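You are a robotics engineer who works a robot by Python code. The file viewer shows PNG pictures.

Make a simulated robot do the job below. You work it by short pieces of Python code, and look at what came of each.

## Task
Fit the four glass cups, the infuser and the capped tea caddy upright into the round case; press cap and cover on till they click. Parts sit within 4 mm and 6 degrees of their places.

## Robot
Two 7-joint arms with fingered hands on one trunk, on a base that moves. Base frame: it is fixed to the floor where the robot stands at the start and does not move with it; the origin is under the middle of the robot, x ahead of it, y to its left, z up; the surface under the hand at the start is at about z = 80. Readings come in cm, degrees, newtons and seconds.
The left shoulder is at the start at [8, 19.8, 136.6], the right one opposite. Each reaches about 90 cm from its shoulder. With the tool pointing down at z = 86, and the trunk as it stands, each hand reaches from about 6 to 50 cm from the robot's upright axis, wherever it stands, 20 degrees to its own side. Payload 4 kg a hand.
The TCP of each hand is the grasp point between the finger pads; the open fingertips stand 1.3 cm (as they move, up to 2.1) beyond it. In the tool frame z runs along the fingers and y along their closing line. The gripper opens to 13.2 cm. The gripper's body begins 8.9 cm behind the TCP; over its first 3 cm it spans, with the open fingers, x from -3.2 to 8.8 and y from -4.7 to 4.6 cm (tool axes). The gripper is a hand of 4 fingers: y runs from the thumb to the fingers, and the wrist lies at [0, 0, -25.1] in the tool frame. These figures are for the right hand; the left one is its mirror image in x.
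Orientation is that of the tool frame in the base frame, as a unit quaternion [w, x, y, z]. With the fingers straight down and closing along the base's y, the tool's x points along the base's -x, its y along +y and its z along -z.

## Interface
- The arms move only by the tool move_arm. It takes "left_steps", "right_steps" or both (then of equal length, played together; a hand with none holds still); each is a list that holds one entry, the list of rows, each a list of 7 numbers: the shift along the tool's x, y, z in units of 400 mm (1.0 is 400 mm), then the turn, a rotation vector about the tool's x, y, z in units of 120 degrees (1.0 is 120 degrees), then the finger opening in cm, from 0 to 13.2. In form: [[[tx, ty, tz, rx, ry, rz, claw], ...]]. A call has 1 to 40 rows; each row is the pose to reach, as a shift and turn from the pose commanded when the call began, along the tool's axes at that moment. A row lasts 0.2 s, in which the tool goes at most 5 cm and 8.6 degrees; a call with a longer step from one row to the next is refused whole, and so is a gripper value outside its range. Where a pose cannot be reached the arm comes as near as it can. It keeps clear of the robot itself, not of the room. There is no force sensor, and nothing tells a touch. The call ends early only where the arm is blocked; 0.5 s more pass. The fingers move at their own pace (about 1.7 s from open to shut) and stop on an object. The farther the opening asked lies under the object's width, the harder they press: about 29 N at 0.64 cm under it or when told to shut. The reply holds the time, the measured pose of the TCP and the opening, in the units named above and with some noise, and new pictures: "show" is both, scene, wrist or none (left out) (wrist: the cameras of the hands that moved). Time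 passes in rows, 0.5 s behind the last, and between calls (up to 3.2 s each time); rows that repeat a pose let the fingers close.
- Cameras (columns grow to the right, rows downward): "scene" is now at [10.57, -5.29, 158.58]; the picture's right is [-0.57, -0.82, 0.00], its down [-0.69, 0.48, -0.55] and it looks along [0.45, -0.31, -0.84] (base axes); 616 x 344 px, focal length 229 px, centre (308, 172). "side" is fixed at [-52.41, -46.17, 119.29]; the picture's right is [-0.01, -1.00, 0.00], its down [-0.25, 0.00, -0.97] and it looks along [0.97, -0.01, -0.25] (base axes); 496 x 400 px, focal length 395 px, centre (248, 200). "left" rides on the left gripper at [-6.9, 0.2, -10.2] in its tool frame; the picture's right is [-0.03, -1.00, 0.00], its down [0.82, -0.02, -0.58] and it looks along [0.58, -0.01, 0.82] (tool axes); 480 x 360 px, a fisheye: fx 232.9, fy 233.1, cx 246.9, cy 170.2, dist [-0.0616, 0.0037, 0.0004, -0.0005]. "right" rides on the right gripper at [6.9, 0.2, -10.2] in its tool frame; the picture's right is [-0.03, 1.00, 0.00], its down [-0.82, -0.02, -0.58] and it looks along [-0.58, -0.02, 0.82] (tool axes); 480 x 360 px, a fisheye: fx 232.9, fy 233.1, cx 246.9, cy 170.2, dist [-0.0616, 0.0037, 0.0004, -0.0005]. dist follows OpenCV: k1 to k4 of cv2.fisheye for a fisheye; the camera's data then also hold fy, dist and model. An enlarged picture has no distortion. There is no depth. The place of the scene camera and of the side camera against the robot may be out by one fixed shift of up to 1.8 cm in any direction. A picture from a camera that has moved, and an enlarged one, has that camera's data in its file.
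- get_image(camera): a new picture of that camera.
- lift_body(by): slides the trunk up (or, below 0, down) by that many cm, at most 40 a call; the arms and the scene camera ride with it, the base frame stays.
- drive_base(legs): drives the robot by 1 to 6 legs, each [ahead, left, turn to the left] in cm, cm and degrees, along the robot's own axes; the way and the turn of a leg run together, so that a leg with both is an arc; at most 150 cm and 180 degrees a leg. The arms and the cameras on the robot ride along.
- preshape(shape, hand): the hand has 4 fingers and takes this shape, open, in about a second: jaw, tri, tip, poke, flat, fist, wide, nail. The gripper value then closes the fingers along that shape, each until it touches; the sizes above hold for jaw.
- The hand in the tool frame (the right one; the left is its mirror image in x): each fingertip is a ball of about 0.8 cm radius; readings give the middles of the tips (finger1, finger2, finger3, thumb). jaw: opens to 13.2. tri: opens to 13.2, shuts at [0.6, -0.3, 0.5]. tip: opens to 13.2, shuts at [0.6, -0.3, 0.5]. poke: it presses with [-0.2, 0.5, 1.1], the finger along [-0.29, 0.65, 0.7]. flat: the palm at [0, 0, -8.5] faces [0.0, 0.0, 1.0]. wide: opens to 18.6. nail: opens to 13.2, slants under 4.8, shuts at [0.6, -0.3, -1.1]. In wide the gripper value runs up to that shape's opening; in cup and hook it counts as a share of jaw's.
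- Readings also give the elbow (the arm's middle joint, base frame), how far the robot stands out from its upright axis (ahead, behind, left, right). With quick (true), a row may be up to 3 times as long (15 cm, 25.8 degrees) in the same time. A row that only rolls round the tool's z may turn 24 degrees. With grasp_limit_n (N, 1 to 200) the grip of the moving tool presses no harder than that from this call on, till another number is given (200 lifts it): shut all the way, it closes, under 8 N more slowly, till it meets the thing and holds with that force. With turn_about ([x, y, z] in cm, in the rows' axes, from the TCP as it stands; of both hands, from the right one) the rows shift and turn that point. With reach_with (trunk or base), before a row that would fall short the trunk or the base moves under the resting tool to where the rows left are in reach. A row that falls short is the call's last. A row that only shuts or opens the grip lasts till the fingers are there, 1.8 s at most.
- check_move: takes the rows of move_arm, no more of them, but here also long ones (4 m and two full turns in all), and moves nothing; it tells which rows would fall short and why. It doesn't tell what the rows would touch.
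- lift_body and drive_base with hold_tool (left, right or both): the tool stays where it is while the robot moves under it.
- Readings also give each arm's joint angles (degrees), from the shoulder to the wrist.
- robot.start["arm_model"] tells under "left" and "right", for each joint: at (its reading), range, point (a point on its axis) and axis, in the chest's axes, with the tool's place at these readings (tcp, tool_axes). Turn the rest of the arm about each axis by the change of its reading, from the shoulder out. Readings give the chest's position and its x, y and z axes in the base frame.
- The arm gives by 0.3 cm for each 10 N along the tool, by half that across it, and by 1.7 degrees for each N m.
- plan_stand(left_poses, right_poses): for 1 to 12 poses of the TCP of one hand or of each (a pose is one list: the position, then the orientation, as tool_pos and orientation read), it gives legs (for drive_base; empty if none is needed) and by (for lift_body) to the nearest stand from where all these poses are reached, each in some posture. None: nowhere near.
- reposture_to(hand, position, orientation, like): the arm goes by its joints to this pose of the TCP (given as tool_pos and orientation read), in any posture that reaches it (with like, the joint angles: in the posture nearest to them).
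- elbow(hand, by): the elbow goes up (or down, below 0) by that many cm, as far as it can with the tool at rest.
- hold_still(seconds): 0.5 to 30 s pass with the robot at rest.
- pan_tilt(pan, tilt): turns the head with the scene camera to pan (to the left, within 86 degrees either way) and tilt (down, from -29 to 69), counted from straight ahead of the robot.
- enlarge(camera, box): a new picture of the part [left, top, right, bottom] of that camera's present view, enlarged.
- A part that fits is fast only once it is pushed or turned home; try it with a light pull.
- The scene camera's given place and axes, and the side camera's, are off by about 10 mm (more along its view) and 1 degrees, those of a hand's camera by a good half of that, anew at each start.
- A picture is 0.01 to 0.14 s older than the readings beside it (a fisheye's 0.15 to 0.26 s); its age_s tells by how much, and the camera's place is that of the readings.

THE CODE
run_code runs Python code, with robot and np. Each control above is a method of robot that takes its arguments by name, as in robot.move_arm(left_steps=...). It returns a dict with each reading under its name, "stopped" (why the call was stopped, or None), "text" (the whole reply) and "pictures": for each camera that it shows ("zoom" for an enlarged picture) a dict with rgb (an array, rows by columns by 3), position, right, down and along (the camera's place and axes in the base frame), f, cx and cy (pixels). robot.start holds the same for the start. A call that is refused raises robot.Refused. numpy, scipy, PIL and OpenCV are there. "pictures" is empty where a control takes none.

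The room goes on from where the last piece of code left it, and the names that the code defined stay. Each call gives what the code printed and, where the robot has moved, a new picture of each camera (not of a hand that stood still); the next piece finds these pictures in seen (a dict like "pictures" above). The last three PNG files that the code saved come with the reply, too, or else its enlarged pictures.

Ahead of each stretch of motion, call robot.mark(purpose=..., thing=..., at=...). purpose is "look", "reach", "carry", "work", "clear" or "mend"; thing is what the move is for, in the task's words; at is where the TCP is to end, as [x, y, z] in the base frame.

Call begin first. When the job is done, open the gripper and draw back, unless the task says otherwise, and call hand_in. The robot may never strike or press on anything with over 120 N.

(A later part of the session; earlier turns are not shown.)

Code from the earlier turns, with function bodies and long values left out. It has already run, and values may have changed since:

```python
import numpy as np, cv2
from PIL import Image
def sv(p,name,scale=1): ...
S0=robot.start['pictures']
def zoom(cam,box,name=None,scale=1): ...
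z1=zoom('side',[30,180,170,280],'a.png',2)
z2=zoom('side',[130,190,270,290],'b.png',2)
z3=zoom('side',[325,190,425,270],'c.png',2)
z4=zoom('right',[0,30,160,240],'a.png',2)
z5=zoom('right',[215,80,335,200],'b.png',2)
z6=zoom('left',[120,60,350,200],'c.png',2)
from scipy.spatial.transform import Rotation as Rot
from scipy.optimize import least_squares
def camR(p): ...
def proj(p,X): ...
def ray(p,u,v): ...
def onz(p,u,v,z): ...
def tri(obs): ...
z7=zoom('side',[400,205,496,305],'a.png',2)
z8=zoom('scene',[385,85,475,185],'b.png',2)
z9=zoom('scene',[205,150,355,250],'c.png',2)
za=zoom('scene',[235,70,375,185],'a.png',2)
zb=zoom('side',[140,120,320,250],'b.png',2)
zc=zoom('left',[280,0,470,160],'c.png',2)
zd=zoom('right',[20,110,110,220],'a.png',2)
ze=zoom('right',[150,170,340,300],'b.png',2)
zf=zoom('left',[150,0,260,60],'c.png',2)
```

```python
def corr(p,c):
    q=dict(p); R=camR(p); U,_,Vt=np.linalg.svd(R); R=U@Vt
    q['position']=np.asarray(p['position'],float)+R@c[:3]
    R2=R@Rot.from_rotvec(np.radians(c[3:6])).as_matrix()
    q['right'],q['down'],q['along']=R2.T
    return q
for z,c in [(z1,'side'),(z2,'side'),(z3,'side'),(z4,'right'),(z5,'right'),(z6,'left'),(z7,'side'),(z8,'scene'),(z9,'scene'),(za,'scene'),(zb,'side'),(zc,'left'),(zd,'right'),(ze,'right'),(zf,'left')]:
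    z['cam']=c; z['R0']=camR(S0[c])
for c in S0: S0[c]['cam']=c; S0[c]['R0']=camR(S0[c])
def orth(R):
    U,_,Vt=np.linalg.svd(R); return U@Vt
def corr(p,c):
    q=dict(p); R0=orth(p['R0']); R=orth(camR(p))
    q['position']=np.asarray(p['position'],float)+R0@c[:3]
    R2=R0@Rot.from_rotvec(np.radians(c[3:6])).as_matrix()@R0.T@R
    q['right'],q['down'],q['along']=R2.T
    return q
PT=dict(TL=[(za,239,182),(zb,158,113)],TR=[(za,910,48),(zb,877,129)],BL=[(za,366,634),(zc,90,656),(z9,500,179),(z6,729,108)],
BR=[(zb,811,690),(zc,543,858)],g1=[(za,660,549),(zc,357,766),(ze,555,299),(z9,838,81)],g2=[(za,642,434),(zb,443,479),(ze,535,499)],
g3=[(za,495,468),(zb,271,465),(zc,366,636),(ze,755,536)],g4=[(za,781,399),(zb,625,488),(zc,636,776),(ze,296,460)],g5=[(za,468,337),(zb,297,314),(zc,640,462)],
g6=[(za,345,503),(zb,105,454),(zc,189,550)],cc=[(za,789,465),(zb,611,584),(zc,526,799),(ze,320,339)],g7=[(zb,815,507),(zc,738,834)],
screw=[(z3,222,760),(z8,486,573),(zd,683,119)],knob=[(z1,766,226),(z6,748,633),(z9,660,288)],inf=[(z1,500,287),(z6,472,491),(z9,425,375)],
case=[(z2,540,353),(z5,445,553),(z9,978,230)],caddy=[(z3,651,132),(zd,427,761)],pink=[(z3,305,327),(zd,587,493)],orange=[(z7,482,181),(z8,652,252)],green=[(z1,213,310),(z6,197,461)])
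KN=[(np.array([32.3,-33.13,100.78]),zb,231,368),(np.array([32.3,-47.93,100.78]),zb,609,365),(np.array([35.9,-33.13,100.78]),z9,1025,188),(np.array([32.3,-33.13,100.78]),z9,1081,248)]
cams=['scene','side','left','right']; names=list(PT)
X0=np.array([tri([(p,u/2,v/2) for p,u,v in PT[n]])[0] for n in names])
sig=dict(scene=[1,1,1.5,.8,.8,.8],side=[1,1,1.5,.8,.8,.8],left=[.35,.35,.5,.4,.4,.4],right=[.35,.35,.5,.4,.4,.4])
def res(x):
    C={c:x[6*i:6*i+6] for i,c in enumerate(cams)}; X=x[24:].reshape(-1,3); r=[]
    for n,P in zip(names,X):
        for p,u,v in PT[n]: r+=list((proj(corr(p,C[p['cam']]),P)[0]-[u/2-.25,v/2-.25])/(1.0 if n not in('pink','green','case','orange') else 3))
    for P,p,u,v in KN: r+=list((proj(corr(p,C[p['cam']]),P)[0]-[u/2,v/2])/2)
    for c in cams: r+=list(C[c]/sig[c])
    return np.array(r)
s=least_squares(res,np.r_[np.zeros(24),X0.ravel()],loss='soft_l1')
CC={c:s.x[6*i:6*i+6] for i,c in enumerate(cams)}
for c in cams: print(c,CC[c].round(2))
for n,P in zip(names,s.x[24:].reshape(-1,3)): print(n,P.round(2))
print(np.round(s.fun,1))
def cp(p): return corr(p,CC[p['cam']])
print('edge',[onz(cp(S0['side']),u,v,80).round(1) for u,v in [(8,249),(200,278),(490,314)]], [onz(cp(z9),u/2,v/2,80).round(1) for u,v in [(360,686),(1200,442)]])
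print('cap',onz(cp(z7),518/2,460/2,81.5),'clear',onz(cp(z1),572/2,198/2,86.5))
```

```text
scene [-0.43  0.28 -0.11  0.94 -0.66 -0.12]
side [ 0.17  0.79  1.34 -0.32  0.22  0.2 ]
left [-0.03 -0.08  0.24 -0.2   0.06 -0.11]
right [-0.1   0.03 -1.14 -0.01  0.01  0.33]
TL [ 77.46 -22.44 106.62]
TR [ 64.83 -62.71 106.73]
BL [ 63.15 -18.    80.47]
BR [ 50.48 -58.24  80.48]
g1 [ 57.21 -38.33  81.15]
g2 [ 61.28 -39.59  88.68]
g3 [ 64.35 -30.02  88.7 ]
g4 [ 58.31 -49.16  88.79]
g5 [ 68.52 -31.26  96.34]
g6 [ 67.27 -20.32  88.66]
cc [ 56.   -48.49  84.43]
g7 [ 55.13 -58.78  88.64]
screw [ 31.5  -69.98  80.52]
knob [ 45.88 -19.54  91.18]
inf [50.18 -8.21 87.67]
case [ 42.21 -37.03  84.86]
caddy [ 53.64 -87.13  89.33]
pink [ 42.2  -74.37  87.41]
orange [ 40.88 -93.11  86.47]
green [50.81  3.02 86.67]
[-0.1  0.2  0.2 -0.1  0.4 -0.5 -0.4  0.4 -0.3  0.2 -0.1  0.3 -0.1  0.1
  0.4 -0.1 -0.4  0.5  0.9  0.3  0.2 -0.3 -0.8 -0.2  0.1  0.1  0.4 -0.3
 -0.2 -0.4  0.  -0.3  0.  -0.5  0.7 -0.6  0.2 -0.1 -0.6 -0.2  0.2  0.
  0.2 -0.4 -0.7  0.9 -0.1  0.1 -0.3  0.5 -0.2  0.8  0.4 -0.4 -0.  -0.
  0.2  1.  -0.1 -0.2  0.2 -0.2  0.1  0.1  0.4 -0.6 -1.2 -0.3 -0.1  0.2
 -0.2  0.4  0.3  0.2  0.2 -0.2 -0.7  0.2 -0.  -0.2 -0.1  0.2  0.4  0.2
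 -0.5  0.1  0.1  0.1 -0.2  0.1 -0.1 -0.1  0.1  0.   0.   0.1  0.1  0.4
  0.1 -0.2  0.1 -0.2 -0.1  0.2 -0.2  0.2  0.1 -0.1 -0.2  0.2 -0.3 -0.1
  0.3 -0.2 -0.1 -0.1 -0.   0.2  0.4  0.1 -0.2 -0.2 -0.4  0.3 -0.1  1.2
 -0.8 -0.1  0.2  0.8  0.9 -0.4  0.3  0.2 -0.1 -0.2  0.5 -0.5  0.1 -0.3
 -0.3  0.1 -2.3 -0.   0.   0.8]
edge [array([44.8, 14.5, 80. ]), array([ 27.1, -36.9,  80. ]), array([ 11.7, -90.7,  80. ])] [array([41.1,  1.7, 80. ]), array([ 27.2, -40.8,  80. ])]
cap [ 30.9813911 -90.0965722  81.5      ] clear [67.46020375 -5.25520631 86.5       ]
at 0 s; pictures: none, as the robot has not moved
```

```python
from scipy.ndimage import gaussian_filter, map_coordinates
def zoom(cam,box,name=None,scale=1):
    base=robot.get_image(camera=cam)['pictures'][cam]
    p=robot.enlarge(camera=cam,box=[int(round(b)) for b in box])['pictures']['zoom']
    p['cam']=cam; p['R0']=camR(base)
    if name: sv(p,name,scale)
    return p
def look(cam):
    p=robot.get_image(camera=cam)['pictures'][cam]; p['cam']=cam; p['R0']=camR(p); return p
def zoom_at(cam,X,rad,name=None,scale=2):
    b=look(cam); q=cp(b); H,W=b['rgb'].shape[:2]
    c=proj(q,X)[0]; d=np.linalg.norm(np.asarray(X)-q['position']); h=max(b['f']*rad/d,12)
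    box=[max(0,c[0]-h),max(0,c[1]-h),min(W,c[0]+h),min(H,c[1]+h)]
    p=robot.enlarge(camera=cam,box=[int(round(v)) for v in box])['pictures']['zoom']
    p['cam']=cam; p['R0']=b['R0']
    if name: sv(p,name,scale)
    return p
# edge primitives: kind 'c' (circle angle t at height z), 's' (silhouette side +-1 at height z)
def prim3(pos,x,y,r,z,kind,t):
    if kind=='c': 
        P=np.c_[x+r*np.cos(t),y+r*np.sin(t),z+0*t]; T=np.c_[-np.sin(t),np.cos(t),0*t]
    else:
        d=np.array([pos[0]-x,pos[1]-y]); D=np.hypot(*d); a=np.arctan2(d[1],d[0])+t*np.arccos(min(1,r/D))
        P=np.c_[x+r*np.cos(a),y+r*np.sin(a),z]; T=np.c_[0*a,0*a,0*a+1]
    return P,T
def cyl_samples(q,x,y,r,z0,z1,parts='tbs',n=48):
    pos=q['position']; d=np.array([pos[0]-x,pos[1]-y]); D=np.hypot(*d); a0=np.arctan2(d[1],d[0]); h=np.arccos(min(1,r/D)); out=[]
    if 't' in parts: out.append(('c',np.linspace(0,2*np.pi,n,endpoint=False),np.ones(n)))
    if 'f' in parts: out.append(('c',a0+np.linspace(h,2*np.pi-h,n//2),np.ones(n//2)))
    if 'n' in parts: out.append(('c',a0+np.linspace(-h,h,n//2),np.ones(n//2)))
    if 'b' in parts and h>0: out.append(('c',a0+np.linspace(-h*.9,h*.9,n//2),np.zeros(n//2)))
    if 's' in parts and h>0:
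        m=n//4; out.append(('s',np.r_[np.ones(m),-np.ones(m)],np.r_[np.linspace(.1,.9,m),np.linspace(.1,.9,m)]))
    return out
def cyl_px(q,c,smp):
    x,y,r,z0,z1=c; U=[];N=[]
    for kind,t,f in smp:
        P,T=prim3(q['position'],x,y,r,z0+(z1-z0)*f,kind,t)
        u=proj(q,P); d=proj(q,P+.01*T)-u; d/=np.linalg.norm(d,axis=1)[:,None]+1e-12
        U.append(u);N.append(np.c_[d[:,1],-d[:,0]])
    return np.vstack(U),np.vstack(N)
def find_edges(p,U,N,w,thr=1.5):
    if 'sm' not in p: p['sm']=gaussian_filter(np.asarray(p['rgb'],float),(1,1,0))
    im=p['sm']; H,W=im.shape[:2]; s=np.arange(-w-1,w+1.01,.25); T=np.c_[-N[:,1],N[:,0]]
    prof=0
    for k in (-2,0,2):
        XY=U[:,None,:]+s[None,:,None]*N[:,None,:]+k*T[:,None,:]-0.5*PIXOFF
        prof=prof+np.stack([map_coordinates(im[...,c],[XY[...,1],XY[...,0]],order=1,mode='nearest') for c in range(3)],-1)/3
    g=np.linalg.norm(prof[:,4:]-prof[:,:-4],axis=-1); sm=s[2:-2]
    gw=g*np.exp(-.5*(sm/w)**2)
    i=gw.argmax(1); off=sm[i]; st=g[np.arange(len(i)),i]
    ok=(st>thr)&(i>0)&(i<len(sm)-1)&(U[:,0]>w)&(U[:,0]<W-w)&(U[:,1]>w)&(U[:,1]<H-w)
    return U+off[:,None]*N,ok
PIXOFF=1
def overlay(items,name,size=480):
    ims=[]
    for p,pts in items:
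        im=np.asarray(p['rgb']).astype(np.float32); im=np.clip(255*(im/255)**.75,0,255).astype(np.uint8); k=size/max(im.shape[:2])
        im=cv2.resize(im,None,fx=k,fy=k,interpolation=cv2.INTER_CUBIC)
        for U,col in pts:
            for u in U:
                if np.all(np.abs(u)<5000): cv2.circle(im,(int((u[0]*k-.5)*16),int((u[1]*k-.5)*16)),14,col,-1,cv2.LINE_AA,4)
        c=np.zeros((size,size,3),np.uint8); c[:im.shape[0],:im.shape[1]]=im[:size,:size]; ims.append(c)
    nc=min(3,len(ims))
    while len(ims)%nc: ims.append(ims[0]*0)
    Image.fromarray(np.vstack([np.hstack(ims[i:i+nc]) for i in range(0,len(ims),nc)])).save(name)
def fitcyl(views,c,free=(0,1,2,4),ws=(10,6,4,3),name=None):
    c=np.array(c,float); free=list(free)
    for w in ws:
        D=[]
        for p,parts in views:
            q=cp(p); smp=cyl_samples(q,*c,parts); U,N=cyl_px(q,c,smp); E,ok=find_edges(p,U,N,w); D.append((q,smp,E,ok))
        def f(v):
            cc=c.copy(); cc[free]=v; r=[]
            for q,smp,E,ok in D:
                U,N=cyl_px(q,cc,smp); r.append(((U-E)*N).sum(1)[ok])
            return np.concatenate(r)
        s=least_squares(f,c[free],loss='cauchy',f_scale=max(1,w/3)); c[free]=s.x
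    it=[(p,[(cyl_px(q,c,smp)[0],(255,255,0))]) for (p,_),(q,smp,E,ok) in zip(views,D)]
    if name: overlay(it,name)
    return c,np.median(np.abs(s.fun)),it
OB=dict(green=[50.8,3.0,3.5,80,86.7],clear=[67.5,-5.2,4.1,80,86.3],inf=[50.18,-8.2,2.3,80,87.7],cover=[45.9,-19.5,5,80,89.3],case=[42.2,-37,5,80,83.7],pink=[42.2,-74.4,3,80,87.4],orange=[40.9,-93.1,3.8,80,86.5],caddy=[53.64,-87.1,1.9,80,88.5],cap=[31,-90.1,1.9,80,81.3])
VW=dict(green=['side','left'],clear=['side'],inf=['side','left','scene'],cover=['side','left','scene'],case=['side','right','scene'],pink=['side','right'],orange=['side','right','scene'],caddy=['side','right'],cap=['side'])
V0={}; its=[]
for n,c in OB.items():
    V0[n]=[(zoom_at(cam,[c[0],c[1],(c[3]+c[4])/2],np.hypot(c[2],(c[4]-c[3])/2)*1.3),'tbs' if n not in('case','caddy') else 'nbs') for cam in VW[n]]
    if n=='clear': V0[n]+=[(zf,'tbs'),(z9,'bs')]
    c,e,it=fitcyl(V0[n],c,ws=(20,14,10,6,4,3)); OB[n]=c; its+=it; print(n,c.round(2),round(e,2))
overlay(its[:9],'a.png',420); overlay(its[9:18],'b.png',420); overlay(its[18:],'c.png',420)
```

```text
green [50.69  2.98  3.26 80.   86.69] 0.36
clear [70.   -4.3   4.04 80.   85.89] 0.62
inf [50.08 -8.27  2.09 80.   87.64] 1.02
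cover [ 45.81 -19.61   5.    80.    89.14] 0.48
case [ 42.61 -37.08   4.9   80.    83.87] 0.77
pink [ 42.35 -74.42   2.76  80.    87.37] 0.78
orange [ 40.97 -93.21   3.68  80.    86.4 ] 0.63
caddy [ 53.98 -87.33   1.85  80.    88.48] 0.66
cap [ 31.33 -90.34   1.89  80.    81.27] 0.5
at 0 s; pictures: a.png, b.png, c.png
```

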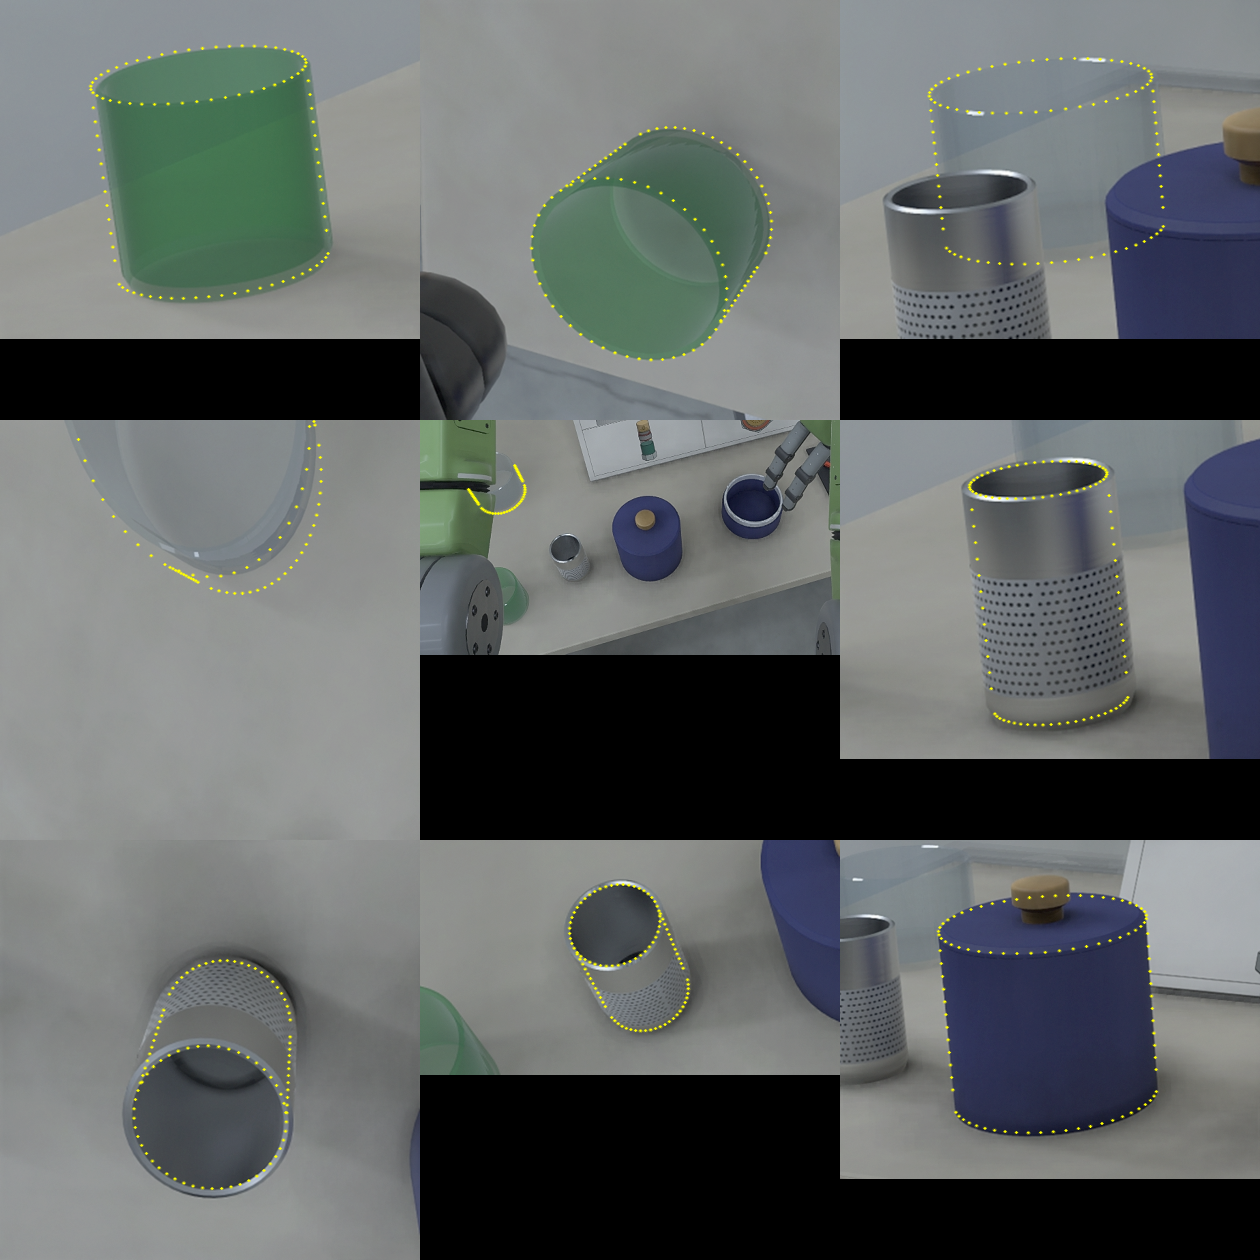

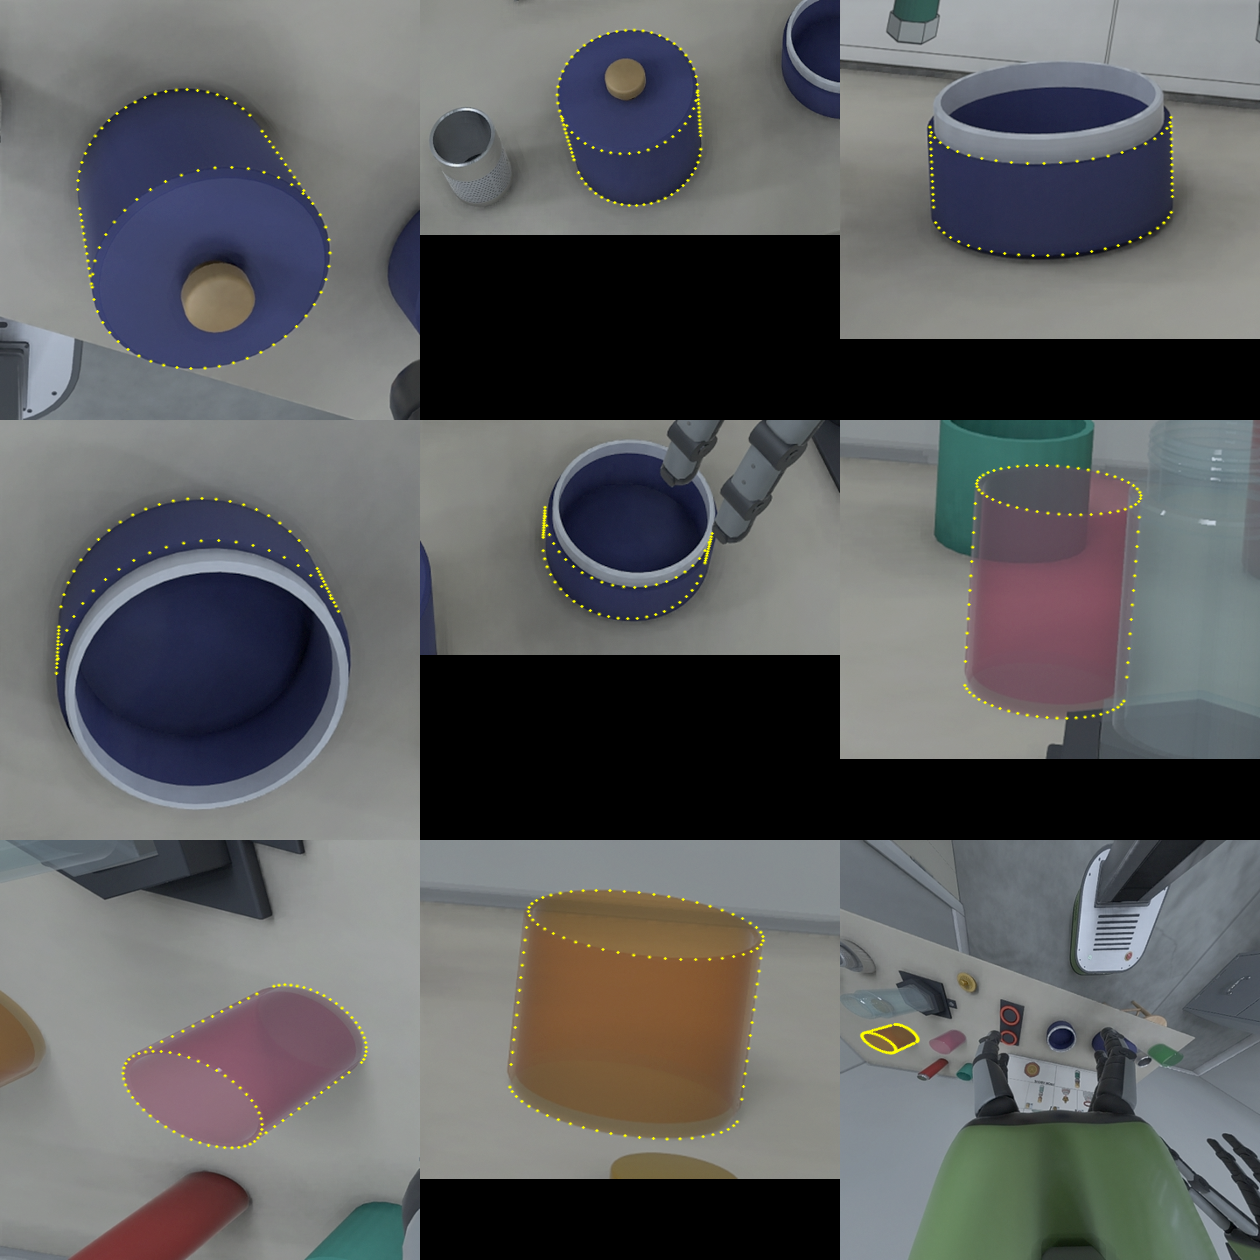

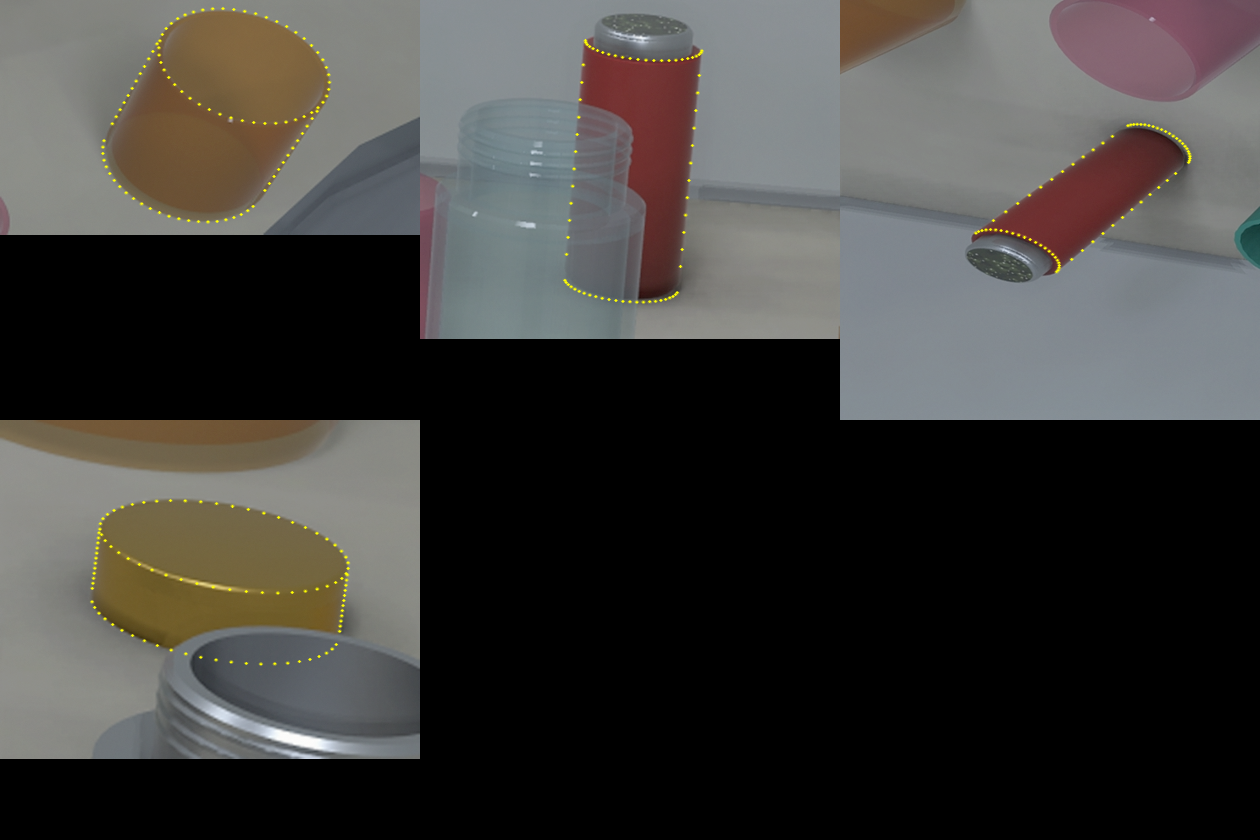

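```python
AM=robot.start['arm_model']
def fk(hand,q):
    m=AM[hand]; R=np.eye(3); t=np.zeros(3); pts=[]
    for i in range(7):
        p=np.array(m['point'][i]); a=np.array(m['axis'][i]); a/=np.linalg.norm(a)
        pts.append(R@p+t)
        Ri=Rot.from_rotvec(a*np.radians(q[i]-m['at'][i])).as_matrix()
        t=t+R@(p-Ri@p); R=R@Ri
    return R@np.array(m['tcp'])+t, R@np.array(m['tool_axes']).T, np.array(pts)
def Rdown(yaw): return Rot.from_euler('z',yaw,degrees=True).as_matrix()@np.diag([-1.,1,-1])
def quat(R):
    q=Rot.from_matrix(R).as_quat(); return [q[3],q[0],q[1],q[2]]
def ik(hand,P,R,q0):
    rg=np.array(AM[hand]['range'])
    def f(q):
        p,r,_=fk(hand,q); return np.r_[p-P,30*Rot.from_matrix(R.T@r).as_rotvec(),.0005*(q-q0)]
    s=least_squares(f,np.clip(q0,rg[:,0]+1.1,rg[:,1]-1.1),bounds=(rg[:,0]+1,rg[:,1]-1)); return s.x,np.linalg.norm(s.fun[:6])
H=-18; nn=np.array([np.cos(np.radians(H)),np.sin(np.radians(H))]); ll=np.array([-nn[1],nn[0]])
def nl(P): return np.array([np.dot(P[:2],nn),np.dot(P[:2],ll)])
T=dict(left=[('clear',86),('green',87),('inf',88),('cover',91),('case',86),('case',106)],right=[('orange',86.5),('pink',87.5),('cap',82),('caddy',90),('caddy',96),('case',87),('case',102)])
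for (bn,bl,dz) in [(10,-30,-20),(14,-30,-15),(18,-30,-10),(18,-30,-15)]:
    print('stand',bn,bl,dz)
    for h in T:
        for n,z in T[h]:
            a=nl(np.array(OB[n][:2])); P=np.array([a[0]-bn,a[1]-bl,z-136.6-dz])
            q,e=ik(h,P,Rdown(0),np.array(AM[h]['at'])); pts=fk(h,q)[2]
            print('  ',h,n,z,round(e,2),q.round(0),'elbow',(pts[3]+[bn,bl,136.6+dz]).round(0))
Lp=[[*OB[n][:2],z,*quat(Rdown(H))] for n,z in T['left']]; Rp=[[*OB[n][:2],z,*quat(Rdown(H))] for n,z in T['right']]
print(robot.plan_stand(left_poses=[list(map(float,p)) for p in Lp],right_poses=[list(map(float,p)) for p in Rp])['text'])
zoom('side',[0,230,496,400],'a.png',2); zoom('scene',[180,200,420,344],'b.png',2)
print([onz(cp(S0['scene']),u,v,25).round(1) for u,v in [(310,294),(323,292),(335,297),(266,328),(278,316)]])
```

```text
stand 10 -30 -20
   left clear 86 0.0 [  29.   37.   48.   23.  128.  138. -171.] elbow [ 41.   3. 105.]
   left green 87 8.01 [  39.  -18.   94.   34.  128.  134. -171.] elbow [ 27.  -3. 100.]
   left inf 88 6.14 [  25.  -34.   94.   59.  119.  147. -171.] elbow [24. -7. 97.]
   left cover 91 6.3 [   9.  -47.   94.   79.  106.  163. -171.] elbow [ 20. -10.  96.]
   left case 86 1.8 [ -19.  -32.   94.   58.  107.  163. -144.] elbow [ 25. -13.  98.]
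   left case 106 14.49 [ -19.   25.   94.    3.  107.  163. -144.] elbow [ 37. -17. 113.]
   right orange 86.5 0.0 [ 28.  37.  39.  38. 118. 151.  -0.] elbow [ 42. -62. 103.]
   right pink 87.5 0.0 [ 10.   2.  82.  34. 107. 163.   7.] elbow [ 35. -53. 102.]
   right cap 82 0.0 [ 34.   7.  60.  49. 112. 157. -12.] elbow [ 34. -60.  97.]
   right caddy 90 0.0 [ 16.  66.  13.  27. 130. 134.  25.] elbow [ 49. -58. 110.]
   right caddy 96 0.0 [ 16.  73.  12.  26. 123. 144.  18.] elbow [ 50. -58. 114.]
   right case 87 0.0 [-39.  -6.  88.  36. 107. 163.  55.] elbow [ 30. -40. 101.]
   right case 102 6.03 [-39.  23.  94.   3. 107. 163.  55.] elbow [ 33. -37. 112.]
stand 14 -30 -15
   left clear 86 0.0 [  31.   22.   56.   28.  130.  135. -171.] elbow [ 42.   2. 106.]
   left green 87 7.08 [  42.  -35.   94.   49.  132.  127. -171.] elbow [ 27.  -6. 102.]
   left inf 88 4.13 [  29.  -47.   94.   67.  124.  141. -171.] elbow [ 24.  -9. 101.]
   left cover 91 3.01 [  10.  -58.   94.   85.  108.  161. -171.] elbow [ 20. -10. 101.]
   left case 86 0.0 [ -22.  -41.   88.   71.  107.  163. -142.] elbow [ 25. -12. 100.]
   left case 106 13.24 [ -22.  -49.   94.   91.  107.  163. -142.] elbow [ 23. -11. 101.]
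   right orange 86.5 0.0 [ 30.  23.  46.  44. 121. 147.   1.] elbow [ 42. -61. 103.]
   right pink 87.5 0.0 [ 11. -11.  77.  52. 107. 163.   6.] elbow [ 35. -52. 102.]
   right cap 82 0.0 [ 37.  -3.  59.  56. 120. 148.  -7.] elbow [ 34. -59.  99.]
   right caddy 90 0.0 [ 17.  45.  29.  35. 126. 140.  19.] elbow [ 50. -58. 109.]
   right caddy 96 0.0 [ 17.  49.  31.  34. 115. 154.   8.] elbow [ 50. -58. 112.]
   right case 87 0.0 [-42. -15.  78.  55. 107. 163.  59.] elbow [ 31. -41. 101.]
   right case 102 6.98 [-42.  16.  94.   5. 107. 163.  59.] elbow [ 36. -37. 115.]
stand 18 -30 -10
   left clear 86 0.0 [  33.   10.   58.   36.  132.  131. -171.] elbow [ 42.   1. 107.]
   left green 87 6.07 [  46.  -45.   94.   53.  136.  119. -171.] elbow [ 28.  -8. 106.]
   left inf 88 2.17 [  33.  -57.   94.   71.  130.  133. -171.] elbow [ 25. -11. 106.]
   left cover 91 0.0 [  13.  -65.   91.   90.  112.  157. -171.] elbow [ 21. -11. 106.]
   left case 86 0.0 [ -25.  -39.   65.   91.  107.  163. -139.] elbow [ 26. -10. 100.]
   left case 106 9.69 [ -25.  -63.   94.  101.  107.  163. -139.] elbow [ 23.  -9. 106.]
   right orange 86.5 0.0 [ 32.  11.  49.  49. 126. 140.   4.] elbow [ 42. -60. 105.]
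   right pink 87.5 0.0 [ 12. -17.  64.  71. 107. 162.   5.] elbow [ 35. -52. 102.]
   right cap 82 0.0 [ 40. -11.  58.  61. 128. 137.  -2.] elbow [ 35. -57. 101.]
   right caddy 90 0.0 [ 18.  29.  38.  41. 127. 139.  19.] elbow [ 50. -57. 109.]
   right caddy 96 0.0 [ 18.  32.  42.  41. 114. 155.   6.] elbow [ 51. -58. 111.]
   right case 87 0.0 [-46. -17.  61.  74. 107. 163.  63.] elbow [ 32. -43. 101.]
   right case 102 5.55 [-46. -23.  94.  53. 107. 163.  63.] elbow [ 33. -42. 109.]
stand 18 -30 -15
   left clear 86 0.0 [  33.   10.   75.   19.  132.  131. -171.] elbow [ 42.   1. 107.]
   left green 87 8.51 [  44.  -48.   94.   62.  132.  124. -171.] elbow [ 27.  -9. 101.]
   left inf 88 4.87 [  31.  -60.   94.   80.  125.  138. -171.] elbow [ 24. -11. 101.]
   left cover 91 3.17 [  10.  -65.   94.   91.  108.  161. -171.] elbow [ 22. -11. 102.]
   left case 86 0.0 [ -25.  -51.   89.   79.  107.  163. -139.] elbow [ 26. -10. 100.]
   left case 106 13.06 [ -25.  -65.   94.  107.  107.  163. -139.] elbow [ 22.  -8. 102.]
   right orange 86.5 0.0 [ 32.  12.  55.  48. 115. 153.  -7.] elbow [ 43. -60. 102.]
   right pink 87.5 0.0 [ 12. -24.  86.  56. 107. 163.   4.] elbow [ 35. -52. 102.]
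   right cap 82 0.0 [ 40. -12.  65.  60. 118. 151. -12.] elbow [ 35. -57.  98.]
   right caddy 90 0.0 [ 18.  32.  41.  42. 117. 152.   9.] elbow [ 50. -57. 106.]
   right caddy 96 0.0 [ 18.  34.  51.  32. 107. 163.  -1.] elbow [ 51. -58. 110.]
   right case 87 0.0 [-46. -25.  84.  58. 107. 163.  63.] elbow [ 32. -43. 101.]
   right case 102 9.05 [-46. -19.  94.  52. 107. 163.  63.] elbow [ 34. -41. 105.]
legs: None
by: None
[array([ 22.1, -12.6,  25. ]), array([ 19.1, -18.7,  25. ]), array([ 13.7, -22.4,  25. ]), array([22.2, 13.1, 25. ]), array([23.2,  5.9, 25. ])]
at 0 s; pictures: scene, side, a.png, b.png
```

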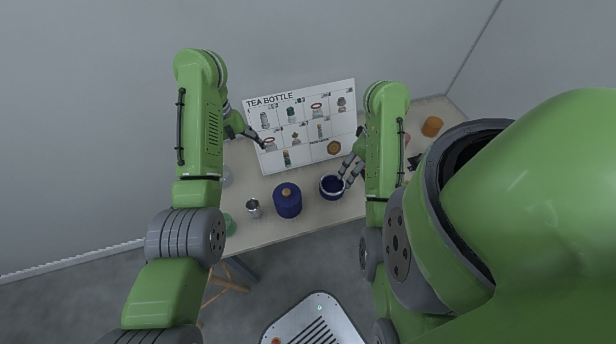

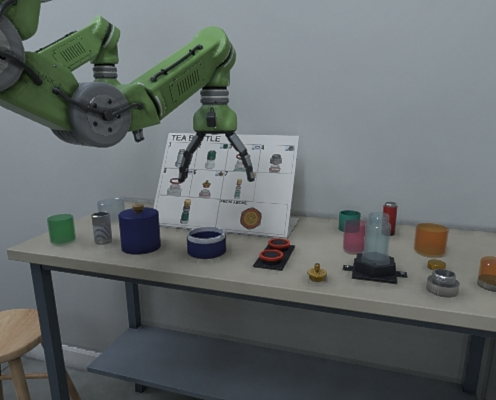

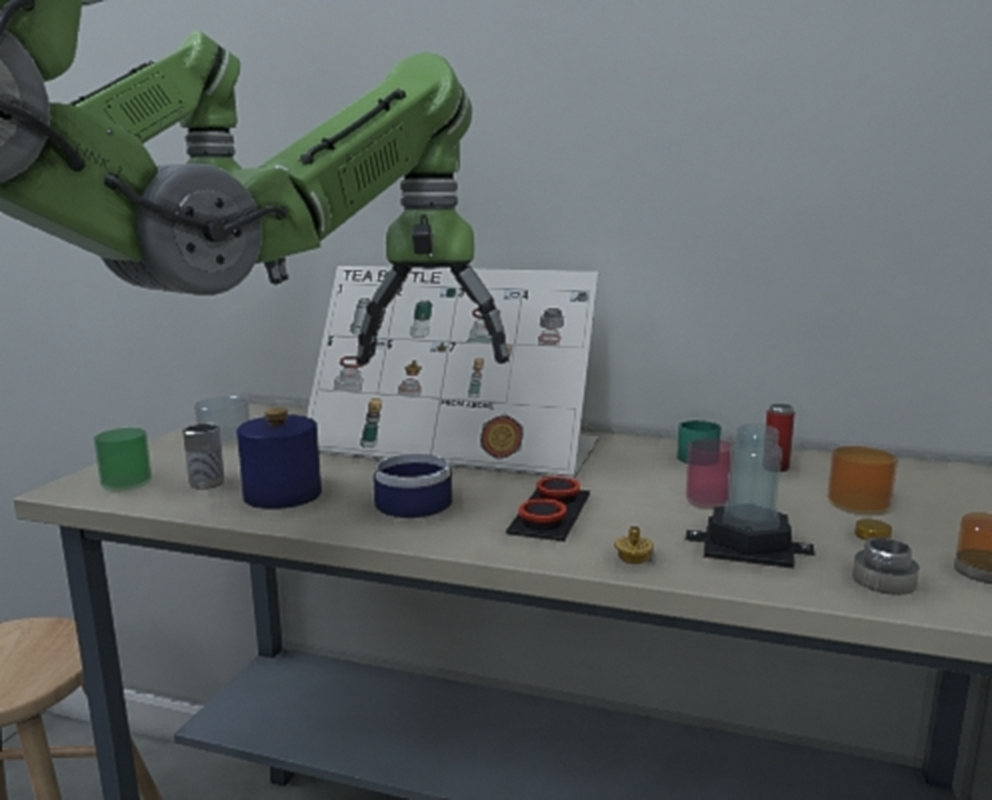

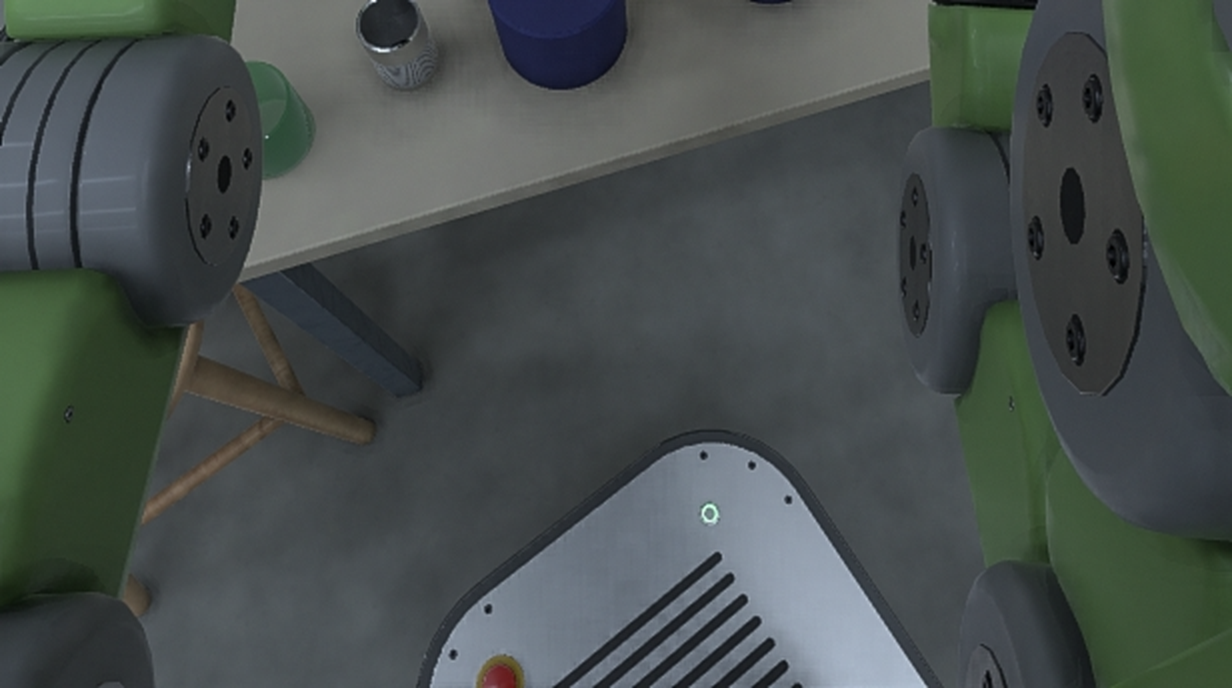

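```python
def ikbest(h,P,yaws=(0,),q0=None):
    best=None
    for y in yaws:
        q,e=ik(h,P,Rdown(y),np.array(AM[h]['at']) if q0 is None else q0)
        if best is None or e<best[1]: best=(q,e,y)
    return best
for z in [82,86,90,95,100,105,110]:
    ok=[r for r in range(14,68,2) if ik('right',np.array([7.7+r,-19.55,z-136.6]),Rdown(0),np.array(AM['right']['at']))[1]<.1]
    print(z,ok)
for (bn,bl) in [(16,-30),(20,-30),(22,-30)]:
    print('stand',bn,bl,[(h[0],n,round(float(np.hypot(*(nl(np.array(OB[n][:2]))-[bn+7.7,bl+(19.9 if h=='left' else -19.6)]))),1)) for h in T for n,z in T[h]])
for P in [[55,-20,86],[60,-20,86],[64,-20,86],[60,-20,90],[66,-20,90]]:
    d=Rdown(0).T@(np.array(P)-[34.09,-40.53,101.28])/40
    print(P,robot.check_move(right_steps=[[[*map(float,d),0,0,0,13.2]]])['text'])
Lp=[[*OB[n][:2],z,*quat(Rdown(H+100))] for n,z in T['left']]
print(robot.plan_stand(left_poses=[list(map(float,p)) for p in Lp],right_poses=[list(map(float,p)) for p in Rp])['text'])
print(robot.plan_stand(right_poses=[list(map(float,p)) for p in Rp])['text'])
print(robot.plan_stand(left_poses=[list(map(float,p)) for p in Lp])['text'])
```

```text
82 [14, 16, 18, 20, 22, 24, 26, 28, 30, 32, 34, 36, 38, 40, 42, 44, 46, 48, 50, 52, 54, 56]
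86 [14, 16, 18, 20, 22, 24, 26, 28, 30, 32, 34, 36, 38, 40, 42, 44, 46, 48, 50, 52, 54, 56, 58]
90 [14, 16, 18, 20, 22, 24, 26, 28, 30, 32, 34, 36, 38, 40, 42, 44, 46, 48, 50, 52, 54, 56, 58, 60]
95 [14, 16, 18, 20, 22, 24, 26, 28, 30, 32, 34, 36, 38, 40, 42, 44, 46, 48, 50, 52, 54, 56, 58, 60, 62]
100 [22, 24, 26, 28, 30, 32, 34, 36, 38, 40, 42, 44, 46, 48, 50, 52, 54, 56, 58, 60, 62]
105 [40, 42, 44, 46, 48, 50, 52, 54, 56, 58, 60, 62, 64]
110 [46, 48, 50, 52, 54, 56, 58, 60, 62, 64]
stand 16 -30 [('l', 'clear', 52.1), ('l', 'green', 37.1), ('l', 'inf', 31.9), ('l', 'cover', 26.5), ('l', 'case', 30.7), ('l', 'case', 30.7), ('r', 'orange', 51.4), ('r', 'pink', 40.4), ('r', 'cap', 43.2), ('r', 'caddy', 57.1), ('r', 'caddy', 57.1), ('r', 'case', 39.5), ('r', 'case', 39.5)]
stand 20 -30 [('l', 'clear', 48.8), ('l', 'green', 34.7), ('l', 'inf', 28.6), ('l', 'cover', 22.6), ('l', 'case', 27.1), ('l', 'case', 27.1), ('r', 'orange', 48.0), ('r', 'pink', 36.5), ('r', 'cap', 40.1), ('r', 'caddy', 53.3), ('r', 'caddy', 53.3), ('r', 'case', 36.7), ('r', 'case', 36.7)]
stand 22 -30 [('l', 'clear', 47.2), ('l', 'green', 33.6), ('l', 'inf', 27.1), ('l', 'cover', 20.7), ('l', 'case', 25.3), ('l', 'case', 25.3), ('r', 'orange', 46.3), ('r', 'pink', 34.5), ('r', 'cap', 38.7), ('r', 'caddy', 51.4), ('r', 'caddy', 51.4), ('r', 'case', 35.4), ('r', 'case', 35.4)]
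[55, -20, 86] right hand would fall short: row 1 (row 1: the arm would meet the other arm; short by 4.0 cm and 0.0 degrees; the last pose is in reach with the trunk moved by -10.0 cm; with reach_with the robot looks for a place from which the rows are in reach)
right fingertips at the last pose, as now bent (base frame): [[53.2, -12.5, 85.7], [56.8, -12.5, 85.7], [56.8, -27.3, 85.7], [53.2, -27.3, 85.7]]
[60, -20, 86] right hand would fall short: row 1 (row 1: the arm would meet the other arm; short by 4.7 cm and 0.0 degrees; the last pose is in reach with the trunk moved by -10.0 cm; with reach_with the robot looks for a place from which the rows are in reach)
right fingertips at the last pose, as now bent (base frame): [[58.2, -12.5, 85.7], [61.8, -12.5, 85.7], [61.8, -27.3, 85.7], [58.2, -27.3, 85.7]]
[64, -20, 86] right hand would fall short: row 1 (row 1: the arm would meet the other arm; short by 5.9 cm and 0.0 degrees; the last pose is in reach with the trunk moved by -5.0 cm; with reach_with the robot looks for a place from which the rows are in reach)
right fingertips at the last pose, as now bent (base frame): [[62.2, -12.5, 85.7], [65.8, -12.5, 85.7], [65.8, -27.3, 85.7], [62.2, -27.3, 85.7]]
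[60, -20, 90] right hand would fall short: row 1 (row 1: the arm would meet the other arm; short by 3.5 cm and 0.0 degrees; the last pose is in reach with the trunk moved by -5.0 cm; with reach_with the robot looks for a place from which the rows are in reach)
right fingertips at the last pose, as now bent (base frame): [[58.2, -12.5, 89.7], [61.8, -12.5, 89.7], [61.8, -27.3, 89.7], [58.2, -27.3, 89.7]]
[66, -20, 90] right hand would fall short: row 1 (row 1: the arm would meet the other arm; short by 3.0 cm and 0.0 degrees; the last pose is in reach with the trunk moved by -10.0 cm; with reach_with the robot looks for a place from which the rows are in reach)
right fingertips at the last pose, as now bent (base frame): [[64.2, -12.5, 89.7], [67.8, -12.5, 89.7], [67.8, -27.3, 89.7], [64.2, -27.3, 89.7]]
legs: None
by: None
legs: [[22.5, -37.5, 0.0]]
by: 0.0
legs: [[15.0, -15.0, 0.0], [0.0, 0.0, -15.0]]
by: 0.0
at 0 s; pictures: scene, side
```

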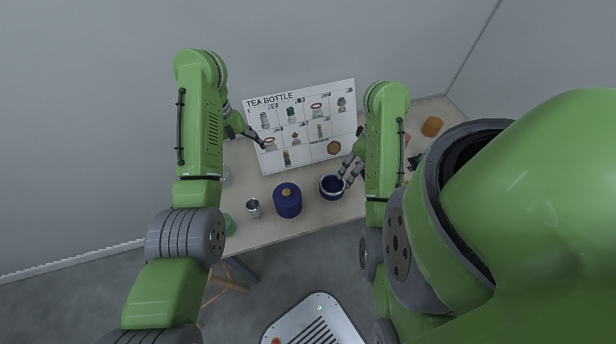

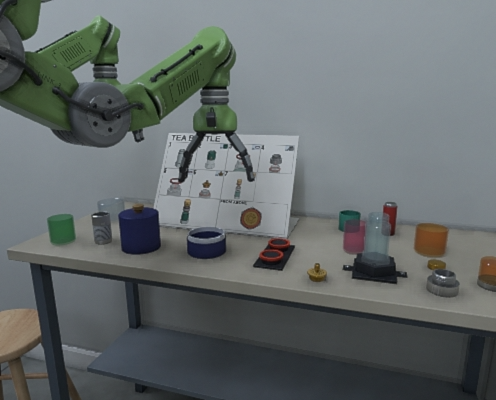

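```python
for z in [82,86,90,100]:
  for r in [42,46,50,54,58]:
    a=np.radians(-45); P=[8+r*np.cos(a),-19.8+r*np.sin(a),z]
    d=Rdown(0).T@(np.array(P)-[34.09,-40.53,101.28])/40
    print(z,r,robot.check_move(right_steps=[[[*map(float,d),0,0,0,13.2]]])['text'].split('\n')[0][:230])
for z in [100,103,106]:
  for r in [24,28,32,36]:
    a=np.radians(-45); P=[8+r*np.cos(a),-19.8+r*np.sin(a),z]
    d=Rdown(0).T@(np.array(P)-[34.09,-40.53,101.28])/40
    print(z,r,robot.check_move(right_steps=[[[*map(float,d),0,0,0,13.2]]])['text'].split('\n')[0][:230])
```

```text
82 42 every row is in reach
82 46 every row is in reach
82 50 every row is in reach
82 54 every row is in reach
82 58 every row is in reach
86 42 every row is in reach
86 46 every row is in reach
86 50 every row is in reach
86 54 every row is in reach
86 58 every row is in reach
90 42 every row is in reach
90 46 every row is in reach
90 50 every row is in reach
90 54 every row is in reach
90 58 every row is in reach
100 42 every row is in reach
100 46 every row is in reach
100 50 every row is in reach
100 54 every row is in reach
100 58 every row is in reach
100 24 right hand would fall short: row 1 (row 1: the arm would meet the robot's body; short by 9.5 cm and 0.0 degrees; no clear posture reaches the last pose from here; it does with the base 7.1 cm ahead and 7.1 to the left; it does wit
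100 28 right hand would fall short: row 1 (row 1: the arm would meet the robot's body; short by 5.9 cm and 0.0 degrees; the last pose is in reach with the trunk moved by 5.0 cm; with reach_with the robot looks for a place from which the 
100 32 right hand would fall short: row 1 (row 1: the arm would meet the robot's body; short by 3.1 cm and 0.0 degrees; the last pose is in reach with the trunk moved by 5.0 cm; with reach_with the robot looks for a place from which the 
100 36 every row is in reach
103 24 right hand would fall short: row 1 (row 1: the arm would meet the robot's body; short by 9.6 cm and 0.0 degrees; no clear posture reaches the last pose from here; it does with the base 0.0 cm ahead and 20.0 to the left; it does wi
103 28 right hand would fall short: row 1 (row 1: the arm would meet the robot's body; short by 6.2 cm and 0.0 degrees; no clear posture reaches the last pose from here; it does with the base 0.0 cm ahead and 10.0 to the left; it does wi
103 32 right hand would fall short: row 1 (row 1: the arm would meet the robot's body; short by 3.8 cm and 0.0 degrees; the last pose is in reach with the trunk moved by 5.0 cm; with reach_with the robot looks for a place from which the 
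103 36 every row is in reach
106 24 right hand would fall short: row 1 (row 1: the arm would meet the robot's body; short by 10.6 cm and 0.0 degrees; no clear posture reaches the last pose from here; it does with the base 0.0 cm ahead and 20.0 to the left; it does w
106 28 right hand would fall short: row 1 (row 1: the arm would meet the robot's body; short by 7.6 cm and 0.0 degrees; no clear posture reaches the last pose from here; it does with the base 0.0 cm ahead and 20.0 to the left; it does wi
106 32 right hand would fall short: row 1 (row 1: the arm would meet the robot's body; short by 5.7 cm and 0.0 degrees; no clear posture reaches the last pose from here; it does with the base -7.1 cm ahead and 7.1 to the left; it does wi
106 36 right hand would fall short: row 1 (row 1: joint 3, 6 at its end (1 is at the shoulder); short by 3.9 cm and 0.0 degrees; the last pose is in reach with the trunk moved by 5.0 cm; with reach_with the robot looks for a place from w
at 0 s; pictures: scene, side
```

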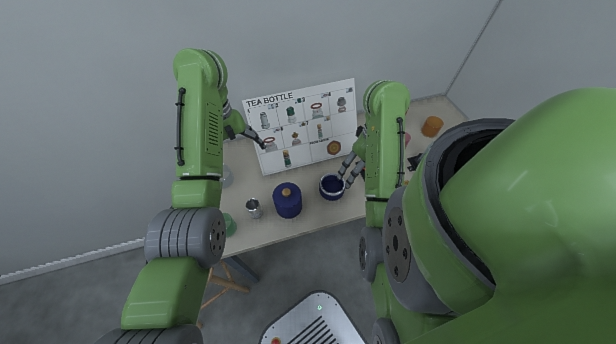

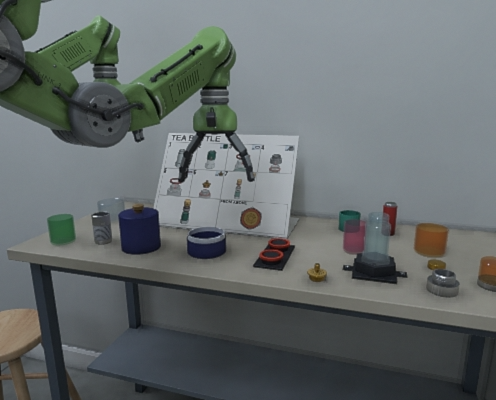

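```python
print('column foot',[tri([(cp(z6),*a),(cp(z4),*b)]) for a,b in [((362/2,676/2),(708/2,147/2)),((557/2,677/2),(584/2,148/2))]])
zs=zoom('side',[0,230,496,400])
print('shelf corner',[ (z,nl(onz(cp(zs),177/2,738/2,z)).round(1)) for z in (20,25,30,35)], 'rear leg foot',nl(onz(cp(zs),282/2,783/2,0)))
print('bottle top',tri([(cp(z3),533/2,250/2),(cp(z4),22/2,372/2)]))
print('bottle nl',nl(tri([(cp(z3),533/2,250/2),(cp(z4),22/2,372/2)])[0]))
for n in OB: print(n,nl(np.array(OB[n][:2])).round(1))
print('teal',tri([(cp(z3),247/2,231/2),(cp(zd),797/2,746/2)]))
import inspect
print([m for m in dir(robot) if not m.startswith('_')])
```

```text
column foot [(array([-4.13562643, 12.97909424, 27.80707787]), [array([ 1. , -1.1]), array([ 1.3, -1.2])]), (array([ -5.22869798, -14.86724772,  26.03120558]), [array([ 0.3, -0.3]), array([ 0.2, -0.3])])]
shelf corner [(20, array([68. , 34.2])), (25, array([62.8, 29.5])), (30, array([57.6, 24.7])), (35, array([52.4, 19.9]))] rear leg foot [83.64860588 23.35229385]
bottle top (array([ 28.79325923, -75.19596122,  93.58860207]), [array([ 0.7, -1.2]), array([ 0.7, -0.1])])
bottle nl [ 50.62084674 -62.61800249]
green [47.3 18.5]
clear [67.9 17.5]
inf [50.2  7.6]
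cover [49.6 -4.5]
case [ 52.  -22.1]
pink [ 63.3 -57.7]
orange [ 67.8 -76. ]
caddy [ 78.3 -66.4]
cap [ 57.7 -76.2]
teal (array([ 58.2497783 , -77.2973208 ,  85.08920684]), [array([-0.2,  0.3]), array([-0.2,  0.1])])
['Refused', 'start']
at 0 s; pictures: 109_zoom.png
```

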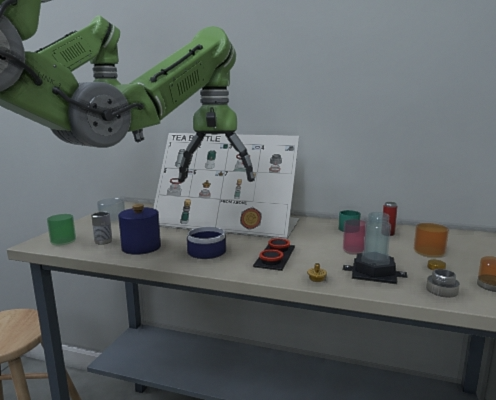

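```python
r=robot.get_image(camera='left'); print(r.keys()); print(r['text'])
def W(n,l,z): return np.array([*(n*nn+l*ll),z])
def q2R(q): return Rot.from_quat([q[1],q[2],q[3],q[0]]).as_matrix()
LAST=dict(robot.start)
def pose(h,r=None):
    r=r or LAST; return np.array(r[h+'_tool_pos'],float),q2R(r[h+'_orientation'])
def yawof(R): return np.degrees(np.arctan2(-R[1,0],-R[0,0]))
GRIP=dict(left=13.2,right=13.2)
def plan(h,wps,v=3.5,w=7.0,rnd=3.0,acc=1.2,endv=0.4):
    # wps: (pos, yaw or R or None, grip or None); corners rounded, eased ends
    P0,R0=pose(h); P=[P0];Rs=[R0];G=[GRIP[h]]
    for p,y,g in wps:
        P.append(np.array(p,float)); Rs.append(Rs[-1] if y is None else (Rdown(y) if np.isscalar(y) else y)); G.append(G[-1] if g is None else g)
    S=[0]
    for i in range(1,len(P)):
        S.append(S[-1]+max(np.linalg.norm(P[i]-P[i-1]),np.degrees(Rot.from_matrix(Rs[i-1].T@Rs[i]).magnitude())*v/w,1e-3))
    S=np.array(S); L=S[-1]; P=np.array(P)
    from scipy.spatial.transform import Slerp
    sl=Slerp(S,Rot.from_matrix(Rs))
    ss=[];s=0;u=0
    while s<L-1e-6:
        u=min(v,u+acc,max(endv,np.sqrt(2*acc*.6*(L-s))*.75)); s+=u; ss.append(s)
    ss=np.array(ss)*L/ss[-1]; out=[]
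    for s in ss:
        k=min(rnd,s,L-s); t=np.linspace(s-k,s+k,11)
        p=np.array([np.interp(t,S,P[:,i]).mean() for i in range(3)])
        out.append((p,sl(min(s,L)).as_matrix(),float(np.interp(s,S,G))))
    return out
def rows(h,traj):
    P0,R0=pose(h)
    return [[*map(float,R0.T@(p-P0)/40),*map(float,np.degrees(Rot.from_matrix(R0.T@R).as_rotvec())/120),float(g)] for p,R,g in traj]
def args(tl,tr):
    n=max(len(tl or []),len(tr or [])); a={}
    if tl: a['left_steps']=[rows('left',tl+[tl[-1]]*(n-len(tl)))]
    if tr: a['right_steps']=[rows('right',tr+[tr[-1]]*(n-len(tr)))]
    return a
def chk(left=None,right=None):
    t=robot.check_move(**args(left,right))['text']; print(len(left or []),len(right or []),'rows:',t.split('\n')[0]); return 'every row is in reach' in t
def rep(r):
    global LAST; LAST=r
    print('t',r['time'],'stopped',r['stopped'],'chest',r['chest position'])
    for h in('left','right'):
        P,R=pose(h); print(' ',h,P,'nl',nl(P).round(2),'yaw %.1f tilt'%yawof(R),np.degrees(R[:2,2]).round(2),'w',r[h+'_grip_width'],'q',r[h+'_joint angles'])
def run(left=None,right=None,**kw):
    r=robot.move_arm(**args(left,right),show='none',**kw)
    if left: GRIP['left']=left[-1][2]
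    if right: GRIP['right']=right[-1][2]
    rep(r)
    if r['stopped'] or 'short' in r['text']: print(r['text'])
    return r
t=plan('left',[(W(62,13,103.5),62,11.2)]); chk(left=t)
```

```text
dict_keys(['stopped', 'text', 'taken', 'pictures'])
taken
13 0 rows: every row is in reach
at 0 s; pictures: scene, side
```

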